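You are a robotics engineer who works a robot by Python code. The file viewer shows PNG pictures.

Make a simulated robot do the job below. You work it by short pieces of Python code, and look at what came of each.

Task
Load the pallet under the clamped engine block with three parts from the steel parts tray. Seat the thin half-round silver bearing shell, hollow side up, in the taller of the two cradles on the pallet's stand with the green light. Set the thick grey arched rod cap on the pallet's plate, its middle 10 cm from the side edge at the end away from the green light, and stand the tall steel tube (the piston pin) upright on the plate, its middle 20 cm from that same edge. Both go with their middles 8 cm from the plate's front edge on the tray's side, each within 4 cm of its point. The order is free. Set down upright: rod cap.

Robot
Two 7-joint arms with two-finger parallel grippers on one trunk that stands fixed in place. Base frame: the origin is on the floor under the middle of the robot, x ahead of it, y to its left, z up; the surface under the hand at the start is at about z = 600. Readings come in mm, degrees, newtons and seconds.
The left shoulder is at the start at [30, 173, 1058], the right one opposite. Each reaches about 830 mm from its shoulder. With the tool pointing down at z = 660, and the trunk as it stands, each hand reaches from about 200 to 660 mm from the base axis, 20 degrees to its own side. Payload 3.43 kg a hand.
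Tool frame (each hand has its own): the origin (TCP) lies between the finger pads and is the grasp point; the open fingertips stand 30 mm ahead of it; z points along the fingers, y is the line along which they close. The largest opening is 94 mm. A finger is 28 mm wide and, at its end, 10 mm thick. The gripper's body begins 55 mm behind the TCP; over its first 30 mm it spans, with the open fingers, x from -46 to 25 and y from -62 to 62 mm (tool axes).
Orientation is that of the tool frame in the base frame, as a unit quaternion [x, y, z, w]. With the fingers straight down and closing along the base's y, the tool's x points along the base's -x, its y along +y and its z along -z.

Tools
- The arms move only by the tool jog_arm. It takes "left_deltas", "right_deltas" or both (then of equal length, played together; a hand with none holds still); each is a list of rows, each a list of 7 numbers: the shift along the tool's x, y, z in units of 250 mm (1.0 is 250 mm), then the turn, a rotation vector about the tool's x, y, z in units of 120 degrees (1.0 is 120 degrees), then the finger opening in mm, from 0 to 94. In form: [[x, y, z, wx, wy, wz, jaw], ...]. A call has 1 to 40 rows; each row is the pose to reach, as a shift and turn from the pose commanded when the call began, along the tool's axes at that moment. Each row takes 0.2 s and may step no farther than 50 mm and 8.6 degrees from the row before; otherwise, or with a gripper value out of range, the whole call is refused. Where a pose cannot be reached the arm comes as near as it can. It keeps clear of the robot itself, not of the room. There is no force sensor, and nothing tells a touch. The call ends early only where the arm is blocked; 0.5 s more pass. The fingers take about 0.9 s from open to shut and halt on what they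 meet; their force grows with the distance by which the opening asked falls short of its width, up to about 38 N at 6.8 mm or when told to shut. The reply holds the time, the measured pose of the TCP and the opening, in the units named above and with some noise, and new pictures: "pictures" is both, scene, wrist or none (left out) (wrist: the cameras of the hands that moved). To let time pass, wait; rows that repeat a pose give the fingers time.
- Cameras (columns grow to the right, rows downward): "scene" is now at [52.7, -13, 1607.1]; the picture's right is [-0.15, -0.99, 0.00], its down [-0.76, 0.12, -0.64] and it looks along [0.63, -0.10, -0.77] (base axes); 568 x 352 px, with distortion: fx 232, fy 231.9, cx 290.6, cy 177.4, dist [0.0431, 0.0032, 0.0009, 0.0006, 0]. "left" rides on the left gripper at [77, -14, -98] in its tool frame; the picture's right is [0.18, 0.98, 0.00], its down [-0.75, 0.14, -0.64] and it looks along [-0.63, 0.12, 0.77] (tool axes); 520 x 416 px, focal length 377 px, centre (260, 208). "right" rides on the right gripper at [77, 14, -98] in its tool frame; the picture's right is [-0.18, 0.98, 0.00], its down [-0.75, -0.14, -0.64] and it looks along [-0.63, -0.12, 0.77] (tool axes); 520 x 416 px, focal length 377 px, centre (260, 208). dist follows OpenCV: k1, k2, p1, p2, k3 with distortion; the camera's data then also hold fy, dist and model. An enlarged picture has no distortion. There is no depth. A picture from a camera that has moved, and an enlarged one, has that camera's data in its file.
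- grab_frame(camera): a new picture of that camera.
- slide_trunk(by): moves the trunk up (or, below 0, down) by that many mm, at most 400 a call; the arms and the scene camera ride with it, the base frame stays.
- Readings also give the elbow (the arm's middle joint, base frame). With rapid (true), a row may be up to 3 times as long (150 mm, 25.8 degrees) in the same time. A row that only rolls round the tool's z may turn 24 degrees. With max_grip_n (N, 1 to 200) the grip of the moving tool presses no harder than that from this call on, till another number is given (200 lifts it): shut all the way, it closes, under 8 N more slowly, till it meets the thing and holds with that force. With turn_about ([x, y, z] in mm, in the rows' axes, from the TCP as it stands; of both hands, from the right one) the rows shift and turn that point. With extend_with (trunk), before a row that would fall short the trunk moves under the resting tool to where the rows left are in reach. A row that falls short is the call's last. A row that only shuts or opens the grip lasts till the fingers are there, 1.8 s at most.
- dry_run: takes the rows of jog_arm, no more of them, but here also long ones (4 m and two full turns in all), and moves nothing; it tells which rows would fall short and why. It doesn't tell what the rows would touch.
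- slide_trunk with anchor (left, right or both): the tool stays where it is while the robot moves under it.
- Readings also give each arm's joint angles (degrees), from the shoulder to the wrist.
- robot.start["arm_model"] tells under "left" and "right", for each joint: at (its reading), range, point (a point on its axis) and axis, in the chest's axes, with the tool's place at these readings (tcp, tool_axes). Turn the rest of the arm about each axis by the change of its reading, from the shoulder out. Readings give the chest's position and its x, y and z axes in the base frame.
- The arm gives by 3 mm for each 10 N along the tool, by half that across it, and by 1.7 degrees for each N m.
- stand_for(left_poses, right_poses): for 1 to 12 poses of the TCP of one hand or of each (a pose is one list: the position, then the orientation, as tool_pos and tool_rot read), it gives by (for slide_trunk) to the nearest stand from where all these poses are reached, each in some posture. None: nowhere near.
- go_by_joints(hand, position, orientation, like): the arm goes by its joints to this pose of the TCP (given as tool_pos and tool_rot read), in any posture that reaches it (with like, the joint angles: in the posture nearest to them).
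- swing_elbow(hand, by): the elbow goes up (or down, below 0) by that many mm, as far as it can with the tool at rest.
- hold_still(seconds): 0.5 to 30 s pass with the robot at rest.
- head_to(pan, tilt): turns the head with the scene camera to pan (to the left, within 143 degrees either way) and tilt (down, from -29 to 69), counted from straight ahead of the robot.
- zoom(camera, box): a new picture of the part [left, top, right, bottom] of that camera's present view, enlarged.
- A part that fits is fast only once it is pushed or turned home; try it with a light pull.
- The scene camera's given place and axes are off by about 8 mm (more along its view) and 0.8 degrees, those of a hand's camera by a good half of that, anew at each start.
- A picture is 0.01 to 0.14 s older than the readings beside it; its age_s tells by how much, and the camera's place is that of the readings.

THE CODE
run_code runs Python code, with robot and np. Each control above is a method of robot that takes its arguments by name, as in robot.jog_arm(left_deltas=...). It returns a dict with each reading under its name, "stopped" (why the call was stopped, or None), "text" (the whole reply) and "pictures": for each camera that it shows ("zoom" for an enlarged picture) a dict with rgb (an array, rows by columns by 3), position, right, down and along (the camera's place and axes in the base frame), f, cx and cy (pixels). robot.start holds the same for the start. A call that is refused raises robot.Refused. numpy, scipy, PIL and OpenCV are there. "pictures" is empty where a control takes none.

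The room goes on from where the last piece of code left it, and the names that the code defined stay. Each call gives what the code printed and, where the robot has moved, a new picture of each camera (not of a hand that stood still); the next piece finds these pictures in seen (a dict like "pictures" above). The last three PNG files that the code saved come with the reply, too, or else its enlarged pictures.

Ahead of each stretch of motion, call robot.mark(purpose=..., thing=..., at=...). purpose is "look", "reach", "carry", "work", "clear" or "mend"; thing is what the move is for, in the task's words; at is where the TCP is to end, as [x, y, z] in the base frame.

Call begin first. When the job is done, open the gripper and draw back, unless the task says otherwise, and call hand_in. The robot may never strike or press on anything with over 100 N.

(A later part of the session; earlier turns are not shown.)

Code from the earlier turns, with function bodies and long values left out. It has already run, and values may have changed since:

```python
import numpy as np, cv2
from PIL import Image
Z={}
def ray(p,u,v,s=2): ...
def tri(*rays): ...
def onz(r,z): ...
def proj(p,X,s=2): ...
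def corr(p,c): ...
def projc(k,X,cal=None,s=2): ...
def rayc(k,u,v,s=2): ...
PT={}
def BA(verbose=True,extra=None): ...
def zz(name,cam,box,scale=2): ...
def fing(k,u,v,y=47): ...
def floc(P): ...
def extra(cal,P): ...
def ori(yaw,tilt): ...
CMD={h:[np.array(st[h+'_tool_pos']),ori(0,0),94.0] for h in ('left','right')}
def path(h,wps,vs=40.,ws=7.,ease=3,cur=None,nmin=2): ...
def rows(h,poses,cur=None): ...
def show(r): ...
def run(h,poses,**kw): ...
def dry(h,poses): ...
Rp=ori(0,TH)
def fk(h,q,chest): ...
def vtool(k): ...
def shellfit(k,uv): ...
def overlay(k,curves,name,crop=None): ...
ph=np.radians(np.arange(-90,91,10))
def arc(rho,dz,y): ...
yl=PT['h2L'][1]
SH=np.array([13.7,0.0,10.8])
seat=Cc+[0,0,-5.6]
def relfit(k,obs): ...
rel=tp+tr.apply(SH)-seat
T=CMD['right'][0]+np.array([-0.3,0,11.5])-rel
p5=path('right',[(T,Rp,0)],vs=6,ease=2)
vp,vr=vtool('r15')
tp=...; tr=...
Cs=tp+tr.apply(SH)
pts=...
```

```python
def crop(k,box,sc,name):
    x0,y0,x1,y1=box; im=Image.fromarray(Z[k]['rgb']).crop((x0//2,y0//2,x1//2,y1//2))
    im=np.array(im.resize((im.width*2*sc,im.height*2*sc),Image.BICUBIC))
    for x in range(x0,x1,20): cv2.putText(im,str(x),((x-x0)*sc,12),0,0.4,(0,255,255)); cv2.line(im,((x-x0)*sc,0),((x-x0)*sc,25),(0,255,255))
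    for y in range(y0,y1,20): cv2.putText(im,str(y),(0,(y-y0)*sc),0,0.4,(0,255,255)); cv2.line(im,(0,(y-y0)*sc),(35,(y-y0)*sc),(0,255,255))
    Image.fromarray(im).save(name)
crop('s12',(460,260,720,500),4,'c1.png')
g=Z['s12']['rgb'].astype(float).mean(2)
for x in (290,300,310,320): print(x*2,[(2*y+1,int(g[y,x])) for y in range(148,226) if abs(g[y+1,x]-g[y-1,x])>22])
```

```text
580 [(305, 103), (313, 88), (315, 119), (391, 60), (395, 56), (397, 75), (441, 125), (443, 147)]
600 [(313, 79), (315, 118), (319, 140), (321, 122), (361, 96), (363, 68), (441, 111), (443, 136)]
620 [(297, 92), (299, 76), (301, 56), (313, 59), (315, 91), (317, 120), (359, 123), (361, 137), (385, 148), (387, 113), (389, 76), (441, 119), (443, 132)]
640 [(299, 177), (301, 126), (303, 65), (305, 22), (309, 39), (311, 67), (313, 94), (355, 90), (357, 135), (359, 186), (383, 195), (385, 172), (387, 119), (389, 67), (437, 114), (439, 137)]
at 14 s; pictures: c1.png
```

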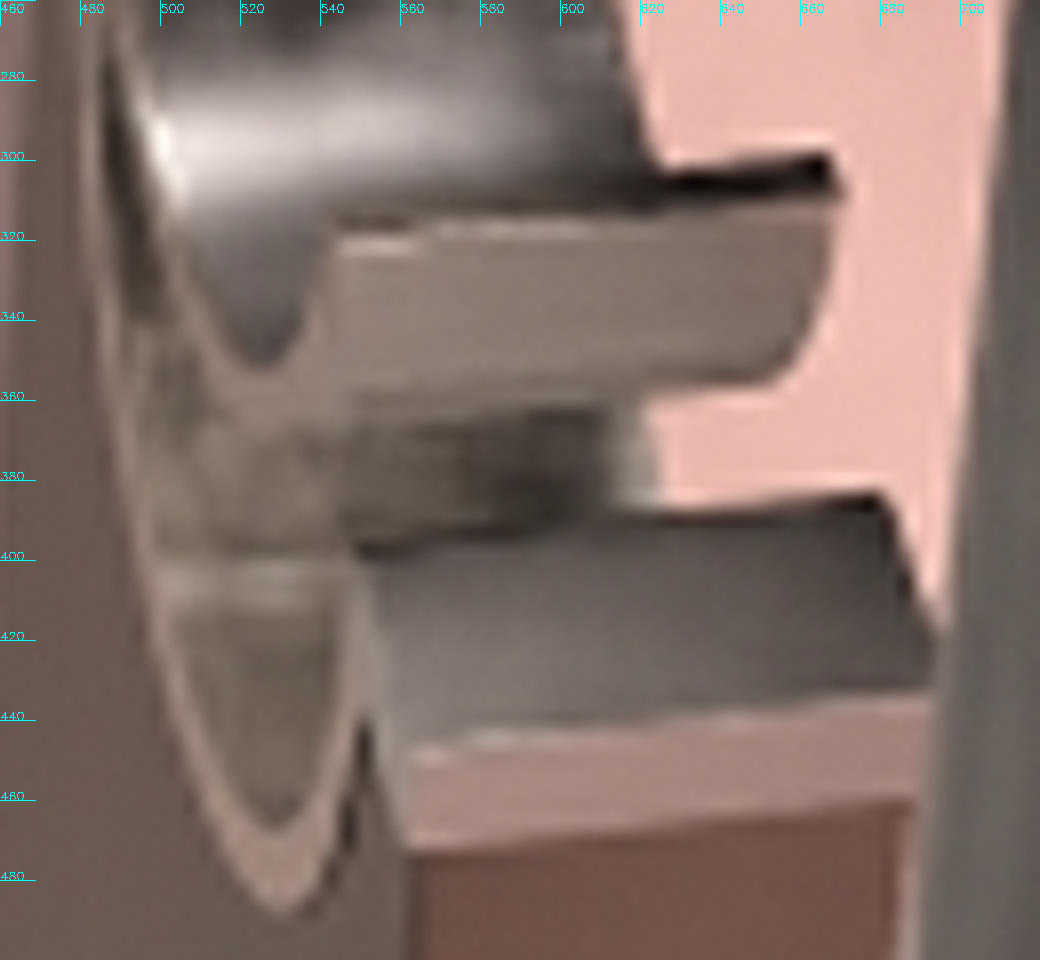

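```python
def t2(a,b): return tri(rayc('s12',*a),rayc('r15',*b))
A=t2((545,322),(720,405)); B=t2((671,309),(467,443)); H2L=t2((548,397),(685,223)); H2R=t2((681,383),(418,270)); H1L=t2((561,447),(661,153))
print(A,B,H2L,H2R,H1L,PT['h2L'],PT['h2R'],PT['h1L'])
d=np.mean([H2L[0]-PT['h2L'],H2R[0]-PT['h2R'],H1L[0]-PT['h1L']],0)
m=(A[0]+B[0])/2-d; print(d,m+[17.95,0,0]-seat)
o=rayc('r15',0,0)[0]
print('widths',np.linalg.norm(A[0]-B[0]),np.linalg.norm(H2L[0]-H2R[0]))
print(robot.grab_frame(camera='right')['text'])
```

```text
(array([ 714.8, -195.3,  985.7]), [0.1, 0.1]) (array([ 714.7, -211.2,  985.7]), [0.1, 0.1]) (array([ 713.4, -196.1,  974.3]), [0.1, 0.1]) (array([ 712.9, -212.8,  974.7]), [0.1, 0.1]) (array([ 704.5, -196. ,  974.3]), [0.2, 0.2]) [ 716.21567695 -196.61300116  971.33108542] [ 716.42977722 -213.58811805  971.31443524] [ 707.53658605 -196.48822448  971.27891808]
[-3.12734674  0.5964479   3.12518709] [ 0.02475846  1.23894354 16.82072311]
widths 15.900314462299143 16.71227094083867
taken
at 14 s; pictures: none, as the robot has not moved
```

```python
robot.mark(purpose='mend',thing='bearing shell',at=[float(v) for v in CMD['right'][0]+[-1.4,0.2,3.5]])
T=CMD['right'][0]+[-1.4,0.1,6.0]
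r=run('right',path('right',[(T,Rp,0)],vs=5,ease=1))
zz('s13','scene',[300,142,318,156])
zz('r17','right',[110,50,330,226])
crop('s13',(460,260,720,500),4,'c1.png')
```

```text
t 15.1 stopped None chest [0.1, -0.2, 1059.0]
left [470.7, 282.9, 1186.9] err [-0.3 -0.4 -0.4] [-0.11  0.   -0.11] gap 94.0 q [0.1, 20.9, 2.4, 63.8, -21.0, 95.7, 0.2] elb [175.5, 270.8, 1329.6]
right [736.2, -204.0, 998.6] err [-1.2 -0.2 -3.7] [-0.15  0.12 -0.07] gap 15.6 q [-11.7, 55.9, -25.7, 54.2, 5.4, 31.9, -6.5] elb [313.2, -185.7, 1219.9]
s13 (351, 568, 3) 3743.9 -12.9 633.0
r17 (416, 520, 3) 891.1 354.5 373.5
at 15 s; pictures: scene, s13.png, r17.png, c1.png
```

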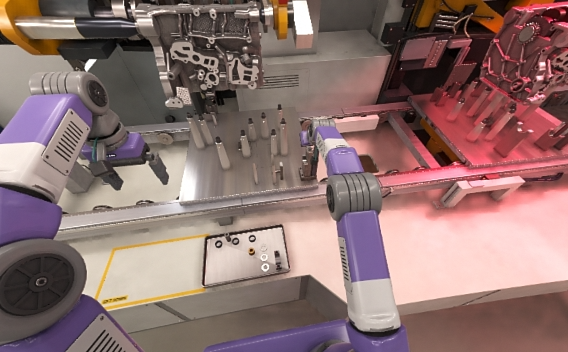

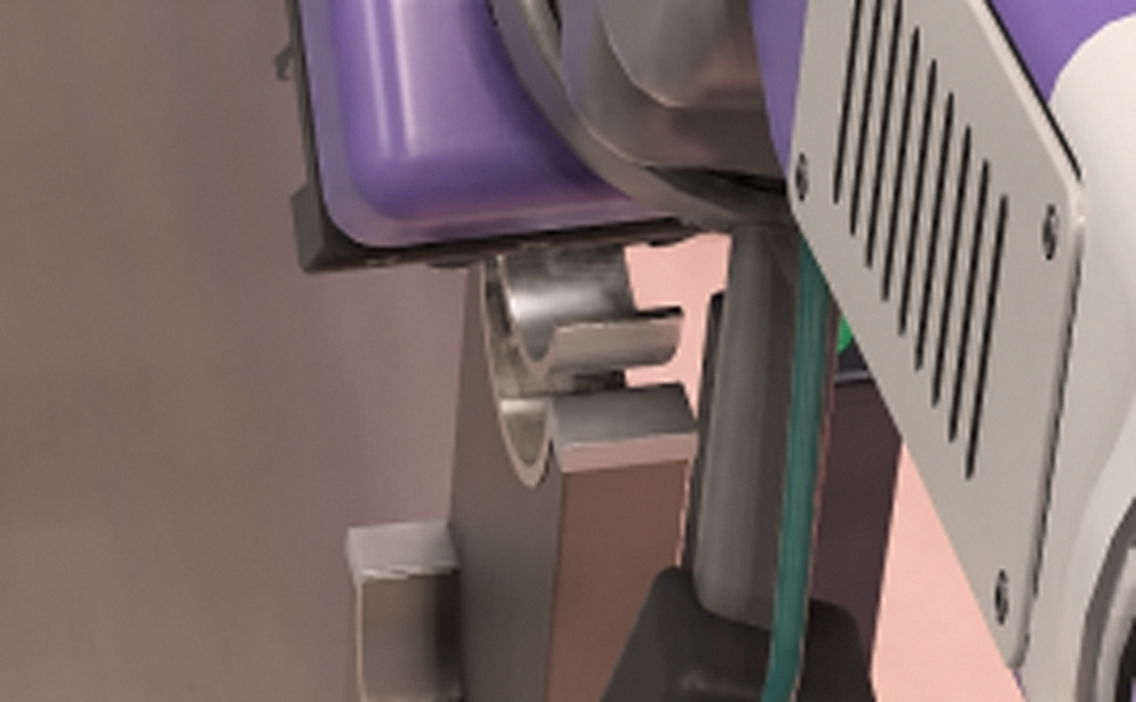

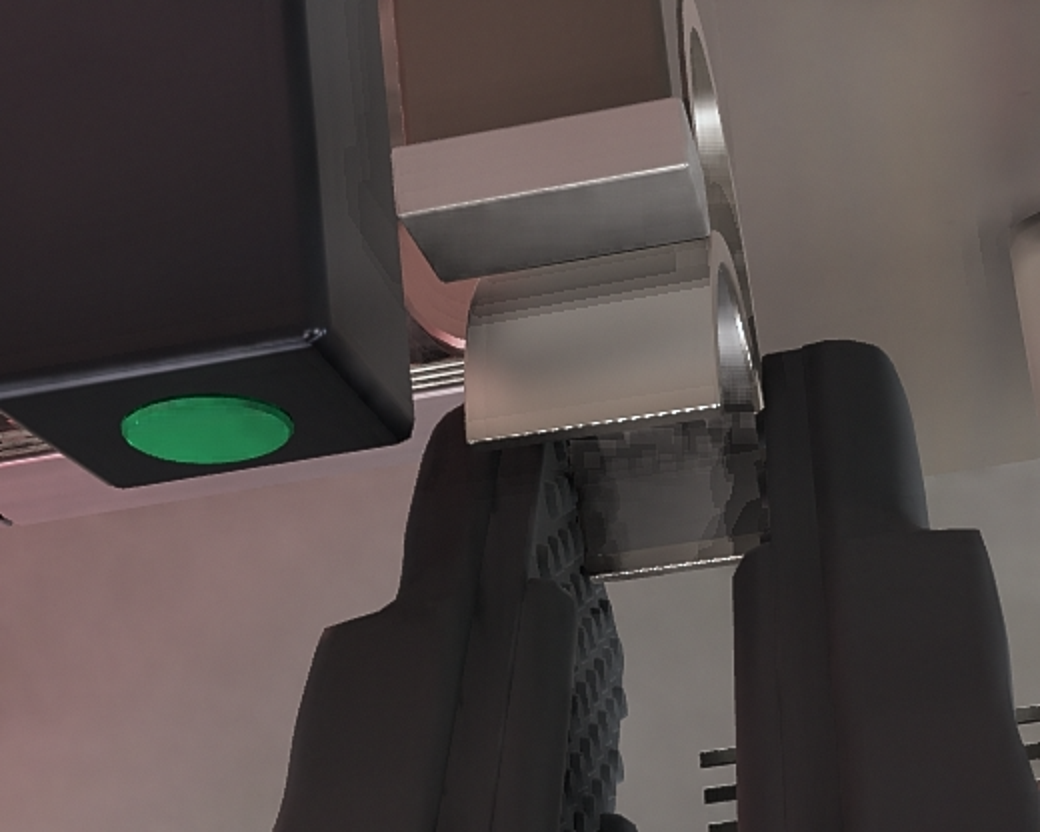

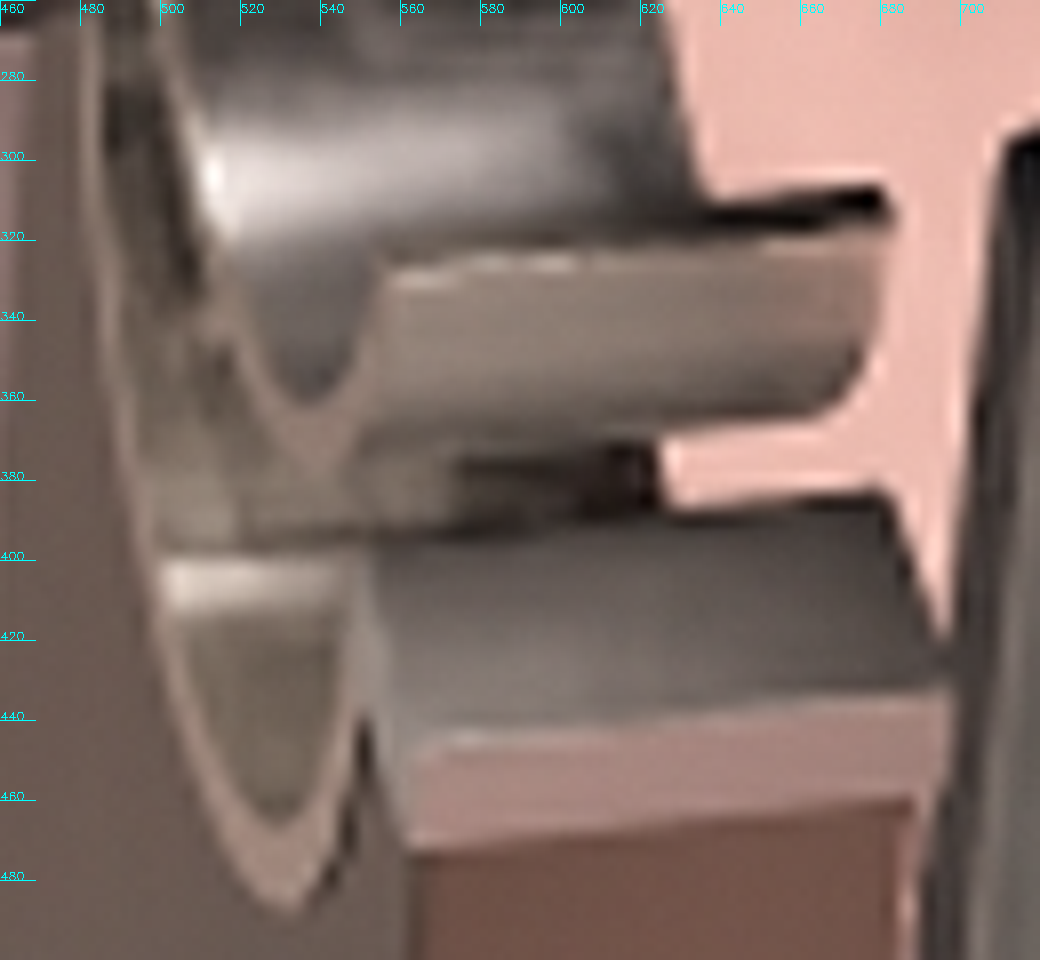

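```python
def t2(a,b): return tri(rayc('s13',*a),rayc('r17',*b))
A=t2((558,330),(720,405)); B=t2((684,317),(467,443)); H2L=t2((548,397),(711,235)); H2R=t2((681,383),(445,282)); H1L=t2((561,447),(689,165))
print(A,B,H2L,H2R,H1L)
d=np.mean([H2L[0]-PT['h2L'],H2R[0]-PT['h2R'],H1L[0]-PT['h1L']],0)
m=(A[0]+B[0])/2-d; print(d,m+[17.95,0,0]-seat)
tp,tr=relfit('r17',{'h1L':(689,165),'h1R':(398,217),'h2L':(711,235),'h2R':(445,282),'gNL':(319,334),'gFL':(413,437),'gFR':(121,489)})
print(tp,tp+tr.apply(SH)-seat)
for n in ['h3L','h3R','gFL','h2L']: print(n,tr.inv().apply(PT[n]-tp).round(1))
```

```text
(array([ 713.5, -195.9,  985.1]), [0.5, 0.5]) (array([ 714.3, -211.8,  984.4]), [0.6, 0.6]) (array([ 712.7, -195.2,  974.7]), [0.5, 0.5]) (array([ 713.4, -212.1,  974.2]), [0.6, 0.6]) (array([ 703.6, -195. ,  974.9]), [0.3, 0.3])
[-3.49401341  1.46311456  3.29185375] [-0.45857487 -0.22772313 15.70405644]
shift [-0.02 -1.26 -1.08  0.02  0.08 -0.12] res [ 0.  1.  0. -1. -3.  0.  1. -1.  2.  2.  2. -1. -4. -1.]
[ 736.62084394 -204.57877505  999.35457482] [-2.83930284  0.50194534 16.54316272]
h3L [ 3.5  8.  33.5]
h3R [ 3.5 -9.1 33.4]
gFL [ 23.  -14.1   8.6]
h2L [33.6  8.   8.6]
at 15 s; pictures: none, as the robot has not moved
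```

```python
robot.mark(purpose='clear',thing='bearing shell',at=[float(v) for v in CMD['right'][0]])
r=run('right',[[CMD['right'][0],Rp,36]],max_grip_n=200)
zz('s14','scene',[300,142,318,156])
zz('r18','right',[150,40,330,184])
crop('s14',(460,260,720,500),4,'c1.png')
```

```text
t 15.8 stopped None chest [0.0, -0.2, 1059.0]
left [470.7, 283.0, 1186.9] err [-0.3 -0.3 -0.4] [-0.11  0.   -0.11] gap 94.0 q [0.1, 20.9, 2.4, 63.8, -21.0, 95.6, 0.2] elb [178.8, 269.9, 1331.2]
right [736.2, -204.0, 998.6] err [-1.2 -0.2 -3.7] [-0.15  0.12 -0.07] gap 36.4 q [-11.7, 55.9, -25.7, 54.2, 5.4, 31.9, -6.5] elb [313.2, -185.7, 1219.9]
s14 (351, 568, 3) 3743.9 -12.9 633.0
r18 (416, 520, 3) 1089.1 317.8 485.3
at 16 s; pictures: scene, right, s14.png, r18.png, c1.png
```

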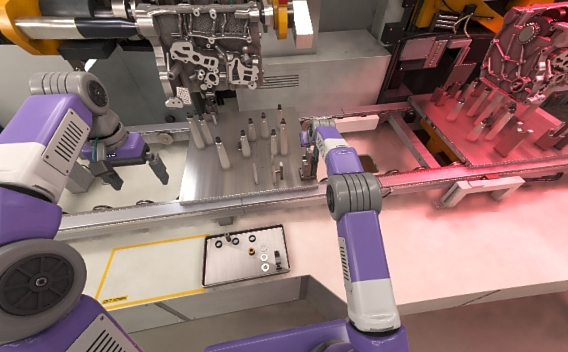

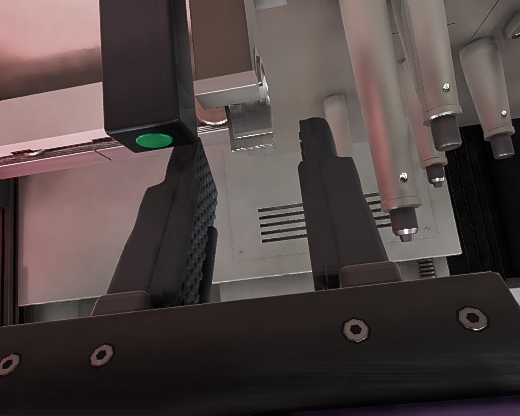

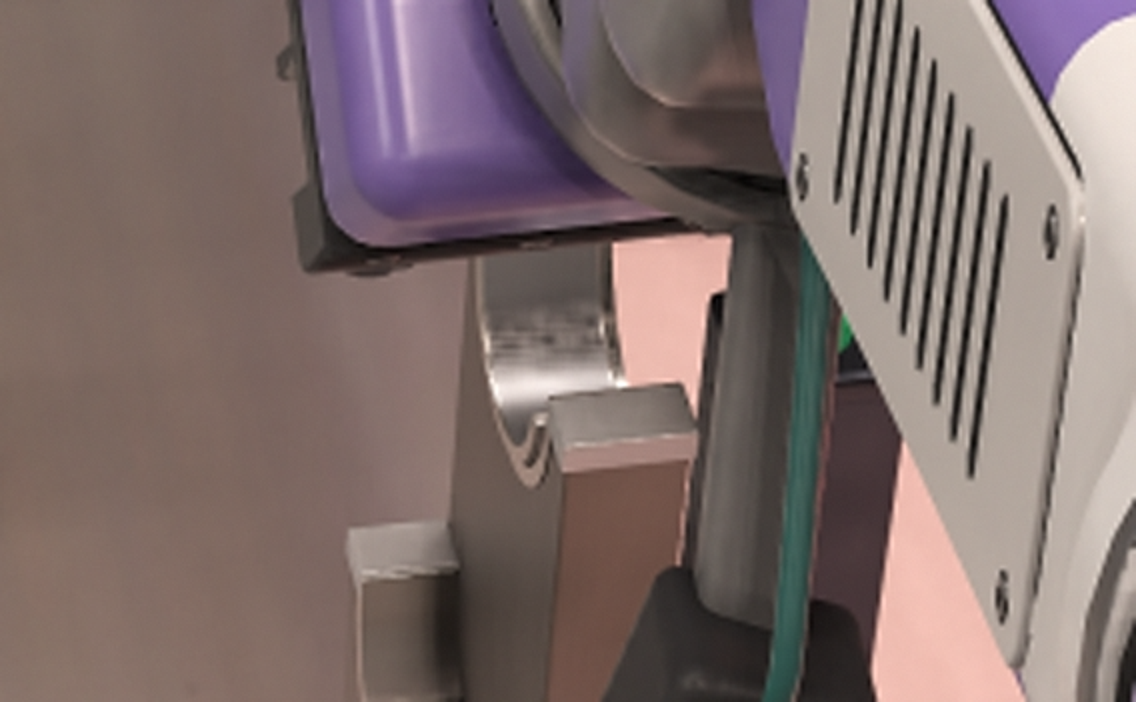

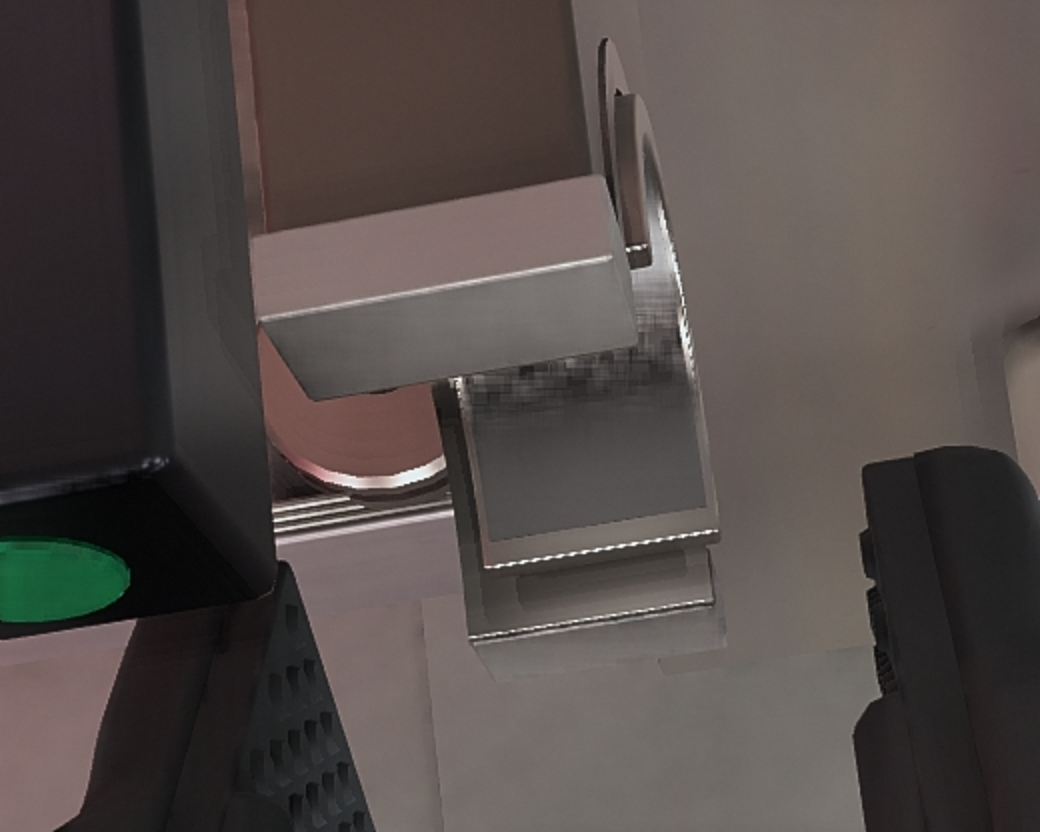

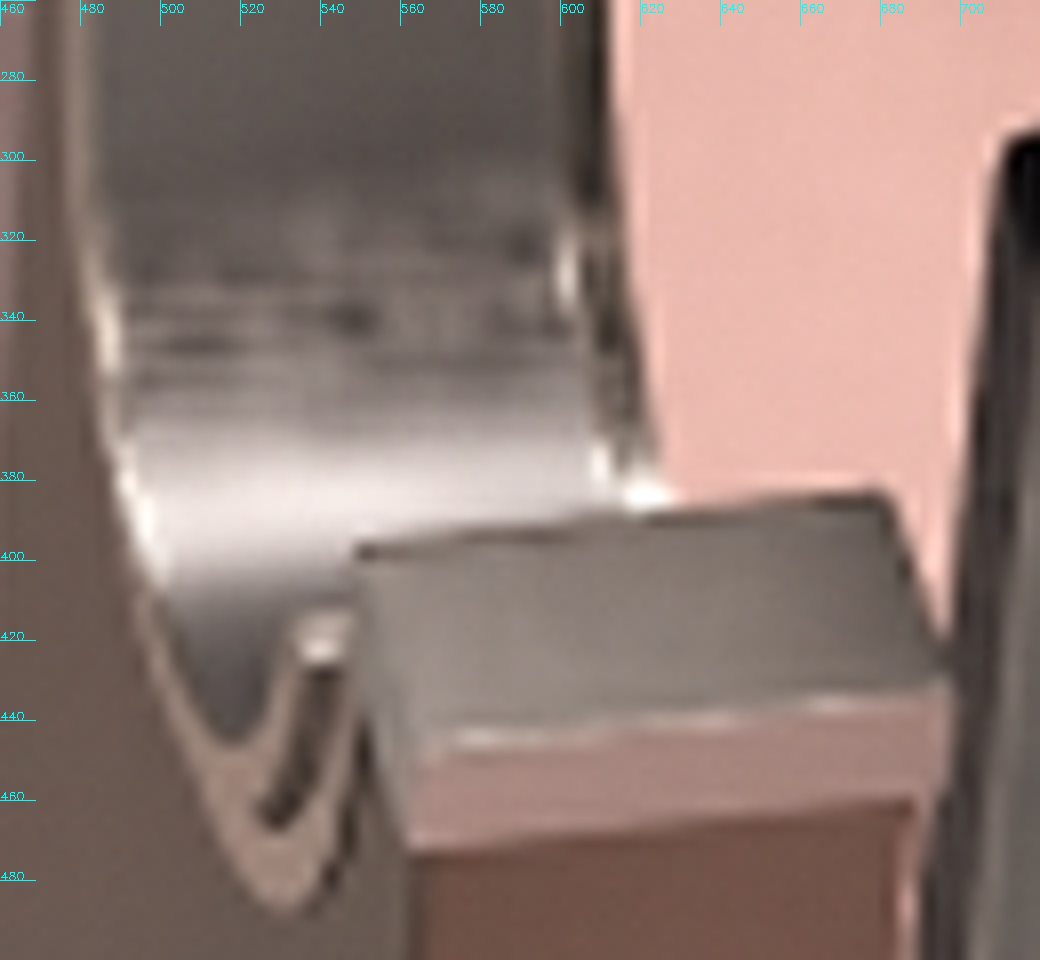

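```python
def onx(r,x):
    o,d=r; return (o+d*(x-o[0])/d[0])
tp_,_=vtool('r18'); dd=np.array([-0.02,-1.26,-1.08])
for nm,u,x in [('far R',(484,567),seat[0]+16),('far L',(718,532),seat[0]+16),('near L',(650,247),seat[0]-18),('h3R',(469,638),seat[0]+19.5),('h3L',(714,601),seat[0]+19.5),('h2L',(638,345),seat[0]-19.5)]:
    o,d=rayc('r18',*u); print(nm,(onx((o+dd,d),x)-seat).round(1))
zz('s15','scene',[266,246,292,276])
zz('s16','scene',[205,228,235,252])
```

```text
far R [16.  -6.2  1.9]
far L [16.   9.9  2.1]
near L [-18.   10.   -0.4]
h3R [19.5 -8.3  5.5]
h3L [19.5  8.9  5.6]
h2L [-19.5   8.8   5.7]
s15 (351, 568, 3) 2760.3 421.8 -812.2
s16 (351, 568, 3) 3420.5 1317.1 -740.6
at 16 s; pictures: s15.png, s16.png
```

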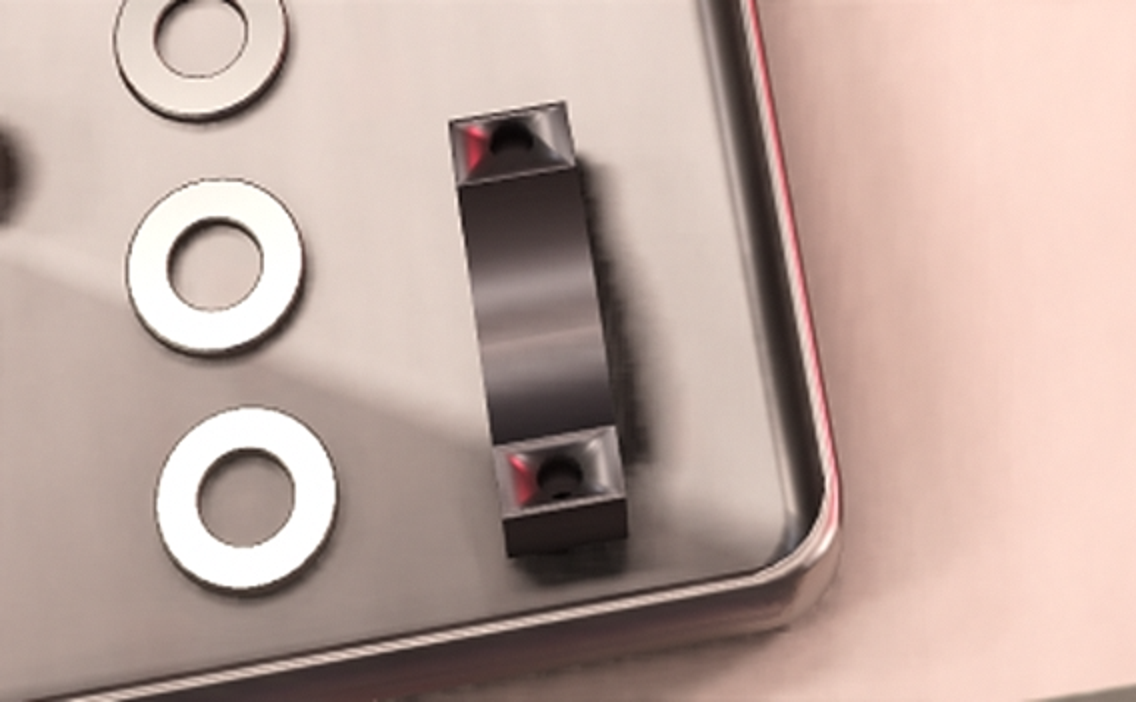

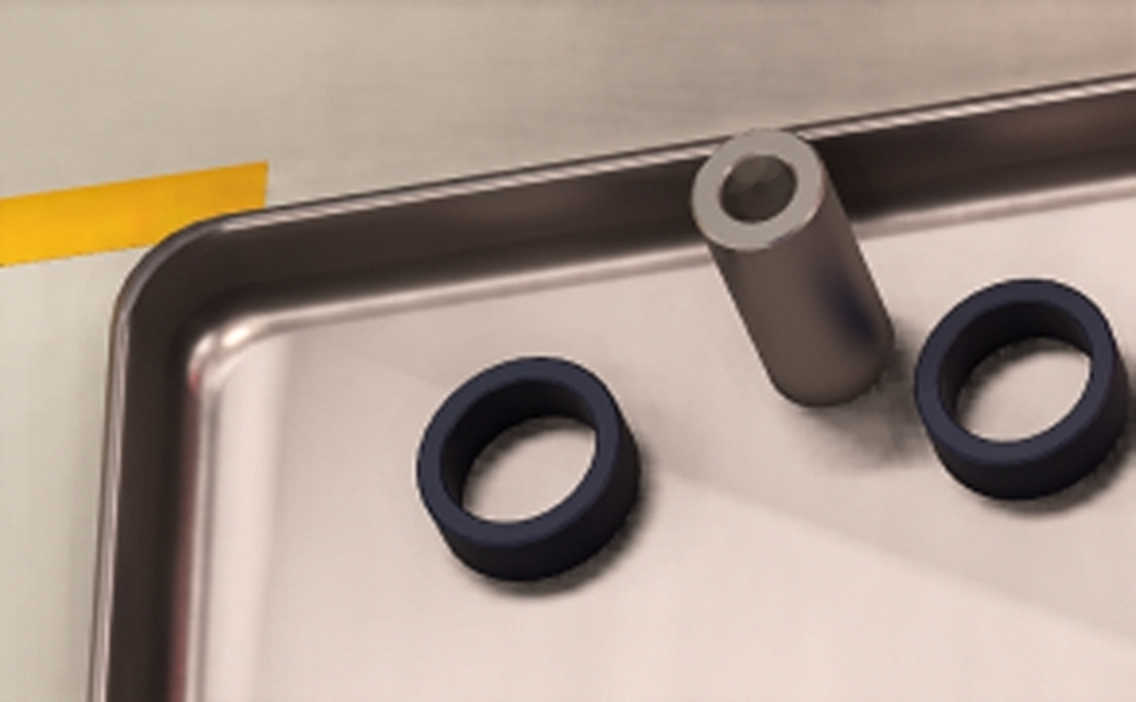

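```python
c=CMD['right'][0]
Rr_=np.array([610,-275,1110.])
p6=path('right',[(c+[-22,0,38],Rp,40),(Rr_,ori(0,30),60)],vs=36)
for p in p6: print(p[0].round(0),end=' ')
dry('right',p6)
robot.mark(purpose='clear',thing='bearing shell',at=[float(v) for v in Rr_])
r=run('right',p6)
zz('s17','scene',[298,140,320,158])
zz('r19','right',[240,0,420,144])
# plan for the left hand
pin=np.array([PT['pintop'][0],PT['pintop'][1],648.])
GP=np.array([0,0,14.])
Gpin=pin-Rp.apply(GP); prePin=Gpin+[-62,0,62]
print(Gpin,prePin)
dry('left',[[prePin,Rp,44],[Gpin,Rp,44],[Gpin+[0,0,230],Rp,44],[np.array([744,155,853.]),Rp,44],[np.array([560,120,900.]),Rp,44],[np.array([400,-24,720.]),Rp,44],[np.array([432,-24,640.]),Rp,44],[np.array([520,100,880.]),Rp,44],[np.array([744,255,835.]),Rp,44]])
```

```text
[ 732. -204. 1014.] [ 720. -204. 1035.] [ 696. -208. 1060.] [ 672. -221. 1081.] [ 647. -241. 1097.] [ 629. -257. 1105.] [ 616. -269. 1109.] [ 610. -275. 1110.] 8 every row is in reach
t 17.9 stopped None chest [0.0, -0.2, 1058.9]
left [470.7, 282.9, 1186.9] err [-0.3 -0.4 -0.4] [-0.11  0.   -0.11] gap 94.0 q [0.1, 20.9, 2.4, 63.8, -21.0, 95.7, 0.2] elb [177.4, 272.6, 1328.0]
right [610.4, -274.3, 1110.1] err [0.4 0.7 0.1] [-0.22  0.09  0.06] gap 60.4 q [-18.6, 30.2, -32.9, 73.4, 2.7, 47.6, -12.6] elb [215.4, -222.9, 1319.9]
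s17 (351, 568, 3) 3743.9 -12.2 633.6
r19 (416, 520, 3) 1089.1 57.8 600.9
[557.09606833 185.38657847 658.7246222 ] [495.09606833 185.38657847 720.7246222 ]
9 every row is in reach
at 18 s; pictures: scene, right, s17.png, r19.png
```

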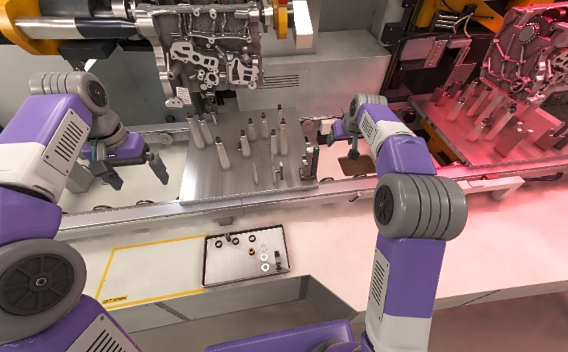

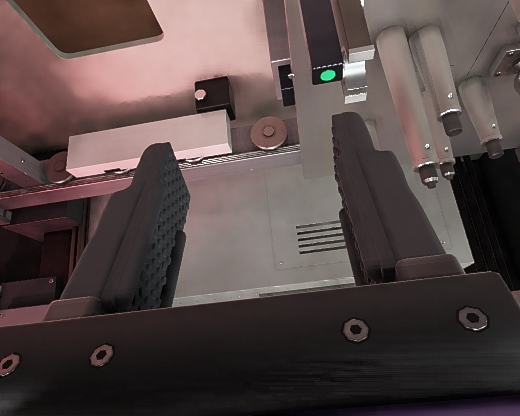

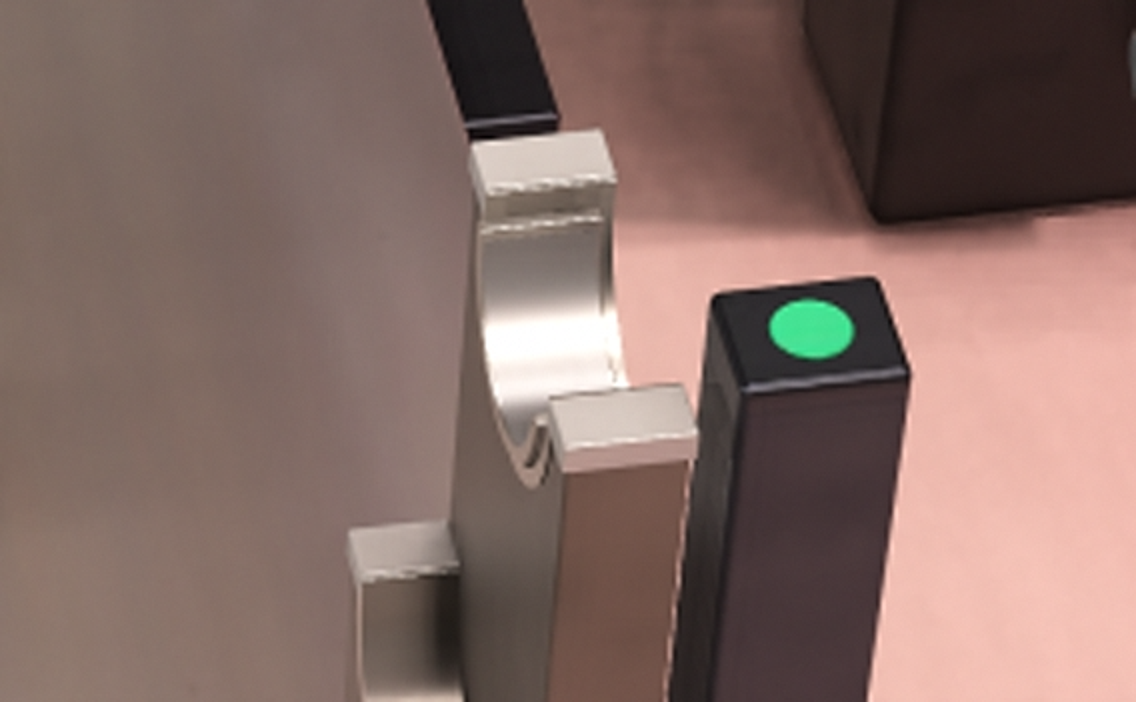

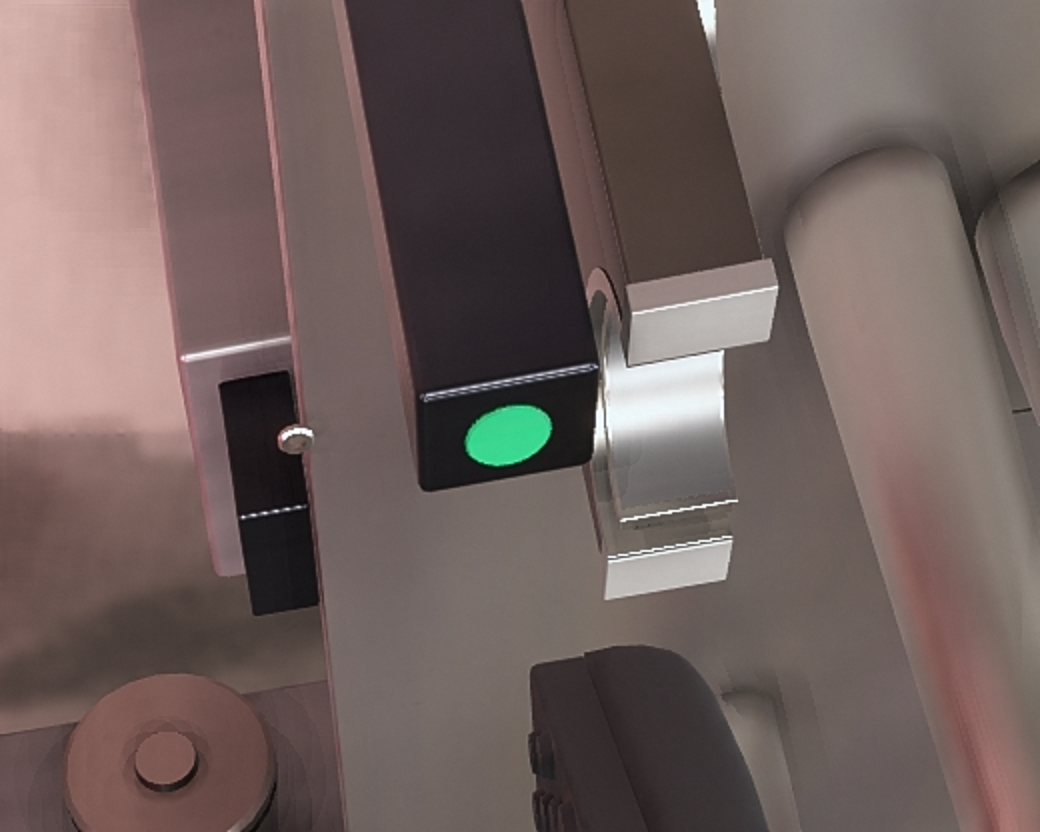

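```python
p7=path('left',[(prePin,Rp,44)])
dry('left',p7)
robot.mark(purpose='reach',thing='piston pin',at=[float(v) for v in Gpin])
r=run('left',p7)
zz('l6','left',[150,0,370,176])
vp,vr=vtool('l6'); print(vp,np.degrees((Rp.inv()*vr).as_rotvec()),vp-CMD['left'][0])
for n in ['pintop','ringM','ringL']: print(n,projc('l6',PT[n]).round(0))
```

```text
15 every row is in reach
t 21.5 stopped None chest [0.0, -0.2, 1058.8]
left [494.6, 184.1, 718.2] err [-0.5 -1.3 -2.5] [0.15 0.12 0.07] gap 44.4 q [-29.2, 77.6, -46.0, 118.3, -16.2, -45.3, 37.5] elb [321.5, 63.7, 1144.6]
right [610.3, -274.8, 1110.6] err [0.3 0.2 0.6] [-0.19  0.2   0.17] gap 60.4 q [-18.6, 30.1, -32.9, 73.4, 2.6, 47.6, -12.6] elb [215.4, -222.9, 1319.9]
l6 (416, 520, 3) 891.1 260.0 491.6
[492.34417698 183.71285196 718.36249998] [ 0.06629902  0.05035444 -0.05260775] [-2.75189136 -1.67372651 -2.36212223]
pintop [514. 613.]
ringM [300. 151.]
ringL [960. 272.]
at 22 s; pictures: scene, left, l6.png
```

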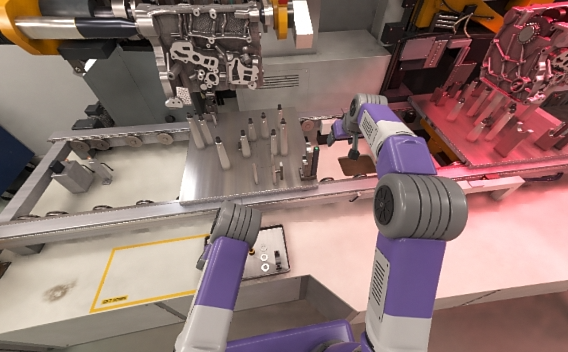

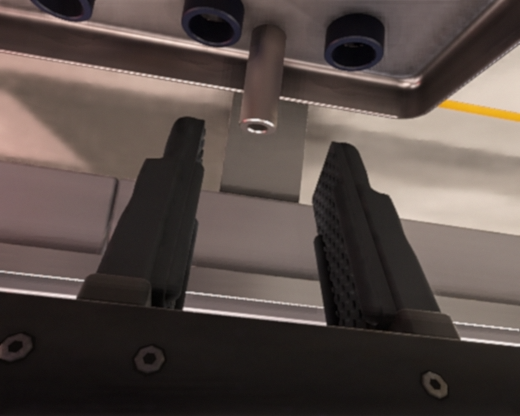

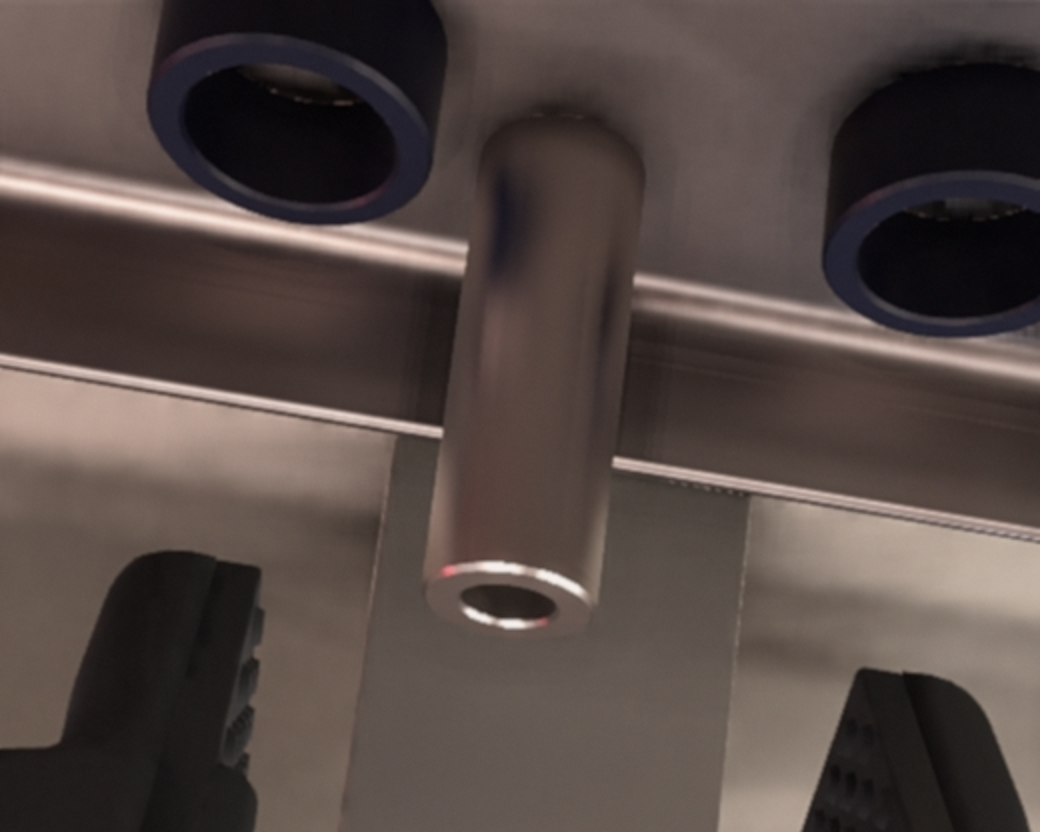

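```python
tp,tr=relfit('l6',{'pintop':(508,600),'ringM':(290,135),'ringL':(953,257)})
off=tp-CMD['left'][0]; print(off)
p8=path('left',[(Gpin-off,Rp,38)],vs=25,ease=3)
r=run('left',p8)
zz('l7','left',[160,60,380,260])
vp,vr=vtool('l7'); print(vp,Gpin,projc('l7',PT['pintop']))
```

```text
shift [ 0.65  0.89  0.99  0.07 -0.04  0.02] res [-2. -0.  1.  0.  1.  0.]
[-2.09188613 -0.70484885 -1.27317742]
t 23.3 stopped None chest [0.0, -0.2, 1058.5]
left [559.2, 184.3, 659.5] err [ 0.  -1.8 -0.5] [0.   0.12 0.  ] gap 42.1 q [-21.4, 86.4, -43.8, 96.9, -17.7, -35.7, 40.7] elb [342.9, 81.3, 1086.6]
right [610.3, -274.7, 1110.6] err [0.3 0.3 0.6] [-0.19  0.2   0.17] gap 60.4 q [-18.6, 30.1, -32.9, 73.3, 2.6, 47.7, -12.5] elb [215.4, -222.9, 1319.9]
l7 (416, 520, 3) 784.2 239.2 307.8
[556.85911286 185.89375567 660.70383708] [557.09606833 185.38657847 658.7246222 ] [469.96839133 646.63135108]
at 23 s; pictures: scene, left, l7.png
```

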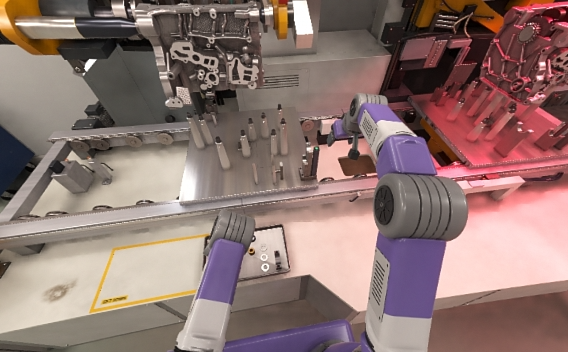

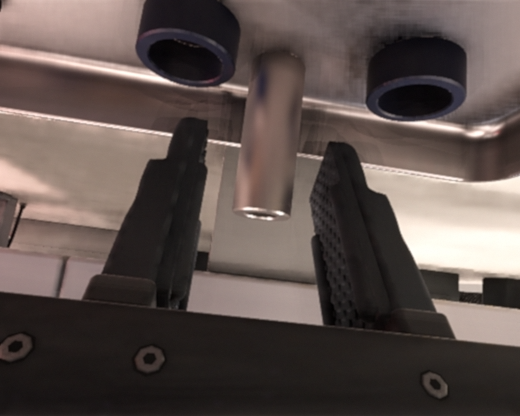

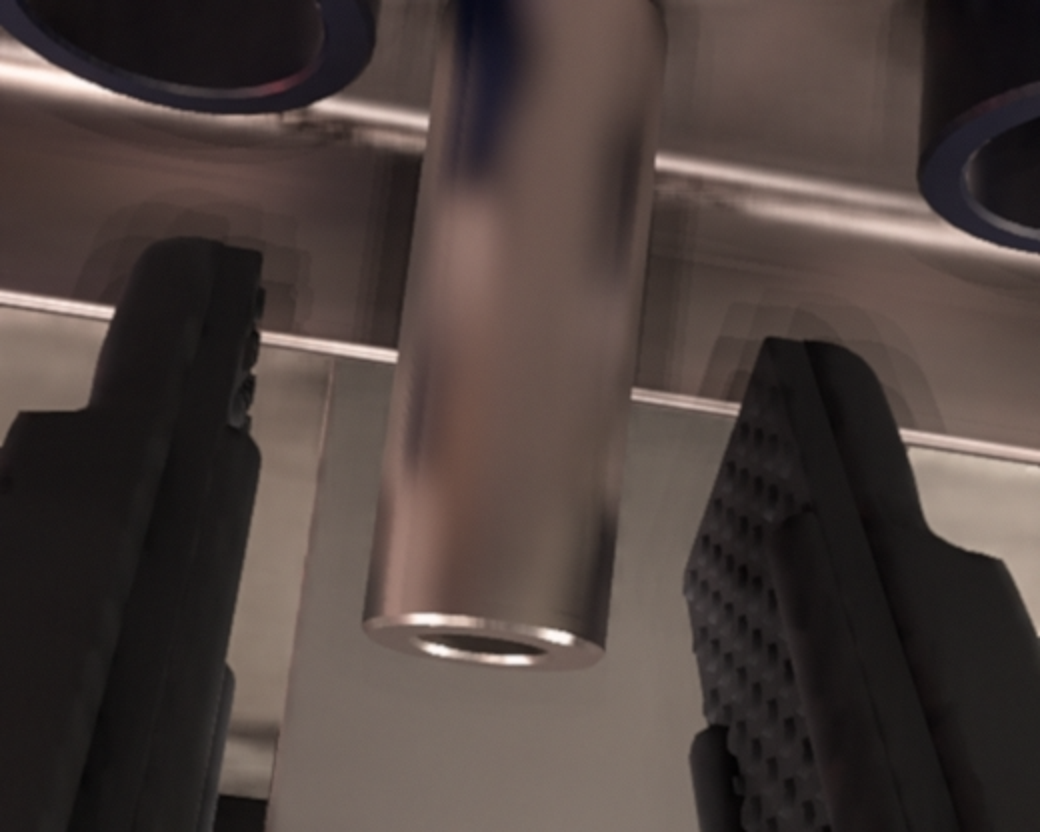

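```python
r=run('left',[[CMD['left'][0],Rp,0]],max_grip_n=25)
zz('l8','left',[150,30,390,240])
```

```text
t 24.5 stopped None chest [0.0, -0.2, 1058.5]
left [559.1, 184.5, 659.3] err [-0.1 -1.6 -0.7] [0.04 0.12 0.11] gap 19.0 q [-21.4, 86.4, -43.8, 96.9, -17.6, -35.7, 40.7] elb [342.9, 81.3, 1086.6]
right [610.3, -274.7, 1110.5] err [0.3 0.3 0.5] [-0.19  0.2   0.17] gap 60.4 q [-18.6, 30.1, -32.9, 73.3, 2.6, 47.7, -12.5] elb [215.4, -222.9, 1319.9]
l8 (416, 520, 3) 746.8 240.2 352.6
at 25 s; pictures: scene, left, l8.png
```

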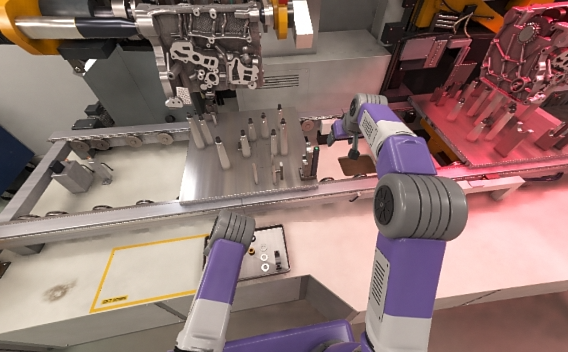

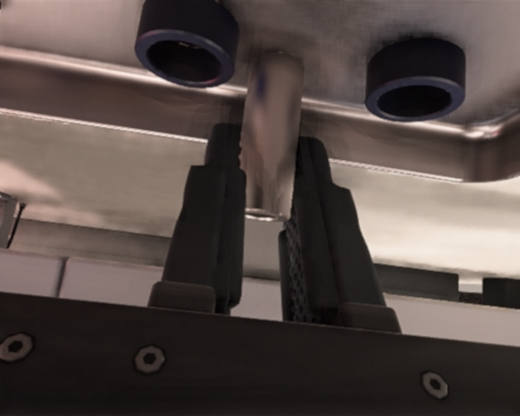

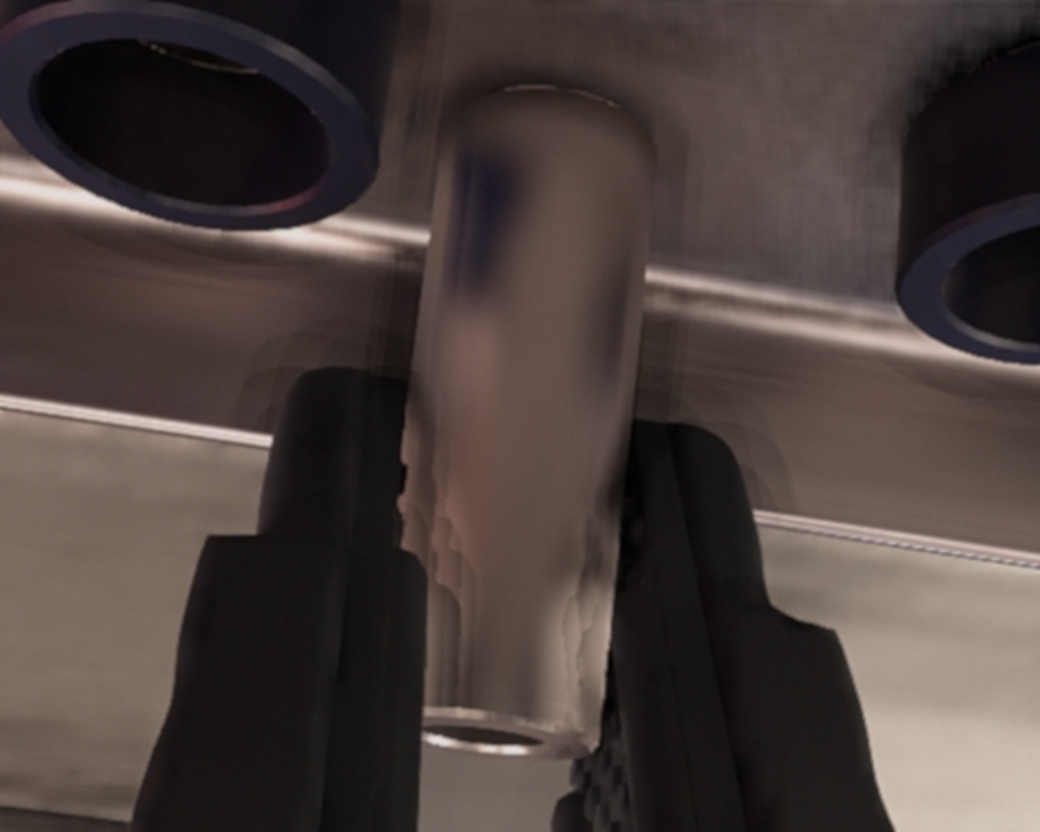

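```python
FLOOR=604.6; PLATE=PT['PL'][2]; FX=PT['PL'][0]; LY=PT['PL'][1]
pinT=np.array([FX+80,LY-200]); capT=np.array([FX+80,LY-100]); print(pinT,capT,PLATE)
c=CMD['left'][0].copy(); grip_pin=c.copy()
D=np.r_[pinT-PT['pintop'][:2],PLATE-FLOOR]; Tpin=c+D; print(Tpin)
p9=path('left',[(c+[-2,0,70],Rp,0),(np.array([572,178,840.]),Rp,0),(np.array([640,167,898.]),Rp,0),(Tpin+[-22,2,40],Rp,0),(Tpin+[0,0,14],Rp,0)],vs=36)
for p in p9: print(p[0].round(0),end=' ')
dry('left',p9)
```

```text
[752.67630323 154.75338047] [752.67630323 254.75338047] 798.1869152642109
[745.76916283 155.45822932 853.58471488]
[558. 186. 672.] [557. 186. 697.] [557. 186. 731.] [559. 185. 765.] [563. 182. 799.] [570. 179. 832.] [584. 175. 862.] [609. 171. 886.] [640. 167. 898.] [674. 163. 897.] [708. 159. 895.] [732. 157. 889.] [742. 156. 875.] [746. 155. 868.] 14 every row is in reach
at 25 s; pictures: scene
```

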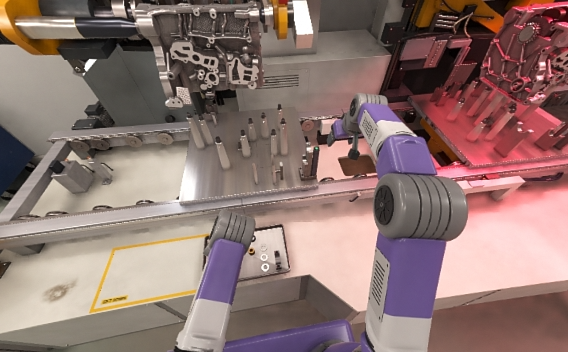

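```python
robot.mark(purpose='carry',thing='piston pin',at=[float(v) for v in Tpin])
r=run('left',p9)
zz('l9','left',[150,30,390,240])
zz('l10','left',[0,0,520,300])
vp,vr=vtool('l9'); print(vp,vp-CMD['left'][0],vtool('l8')[0]-grip_pin)
for n in ['postFL','lineend','postMR','rodL']: print(n,projc('l10',PT[n]).round(0))
```

```text
t 28.1 stopped None chest [0.5, 0.2, 1060.1]
left [747.0, 154.2, 867.3] err [ 1.2 -1.3 -0.3] [ 0.18  0.12 -0.19] gap 0.0 q [-1.5, 68.3, -2.2, 53.1, -40.0, 22.3, 26.8] elb [342.9, 196.8, 1140.1]
right [610.3, -274.7, 1110.5] err [0.3 0.3 0.5] [-0.19  0.2   0.17] gap 60.4 q [-18.5, 30.2, -32.8, 73.6, 2.6, 47.4, -12.6] elb [214.1, -225.5, 1322.6]
l9 (416, 520, 3) 746.8 240.2 352.6
l10 (416, 520, 3) 377.0 260.0 208.0
[744.75730546 154.66049534 868.36256233] [-1.01185737 -0.79773398  0.77784745] [-2.44433769 -0.04057494  0.46505761]
postFL [483. 747.]
lineend [ 90. 298.]
postMR [-291.  496.]
rodL [-400. -288.]
at 28 s; pictures: scene, left, l9.png, l10.png
```

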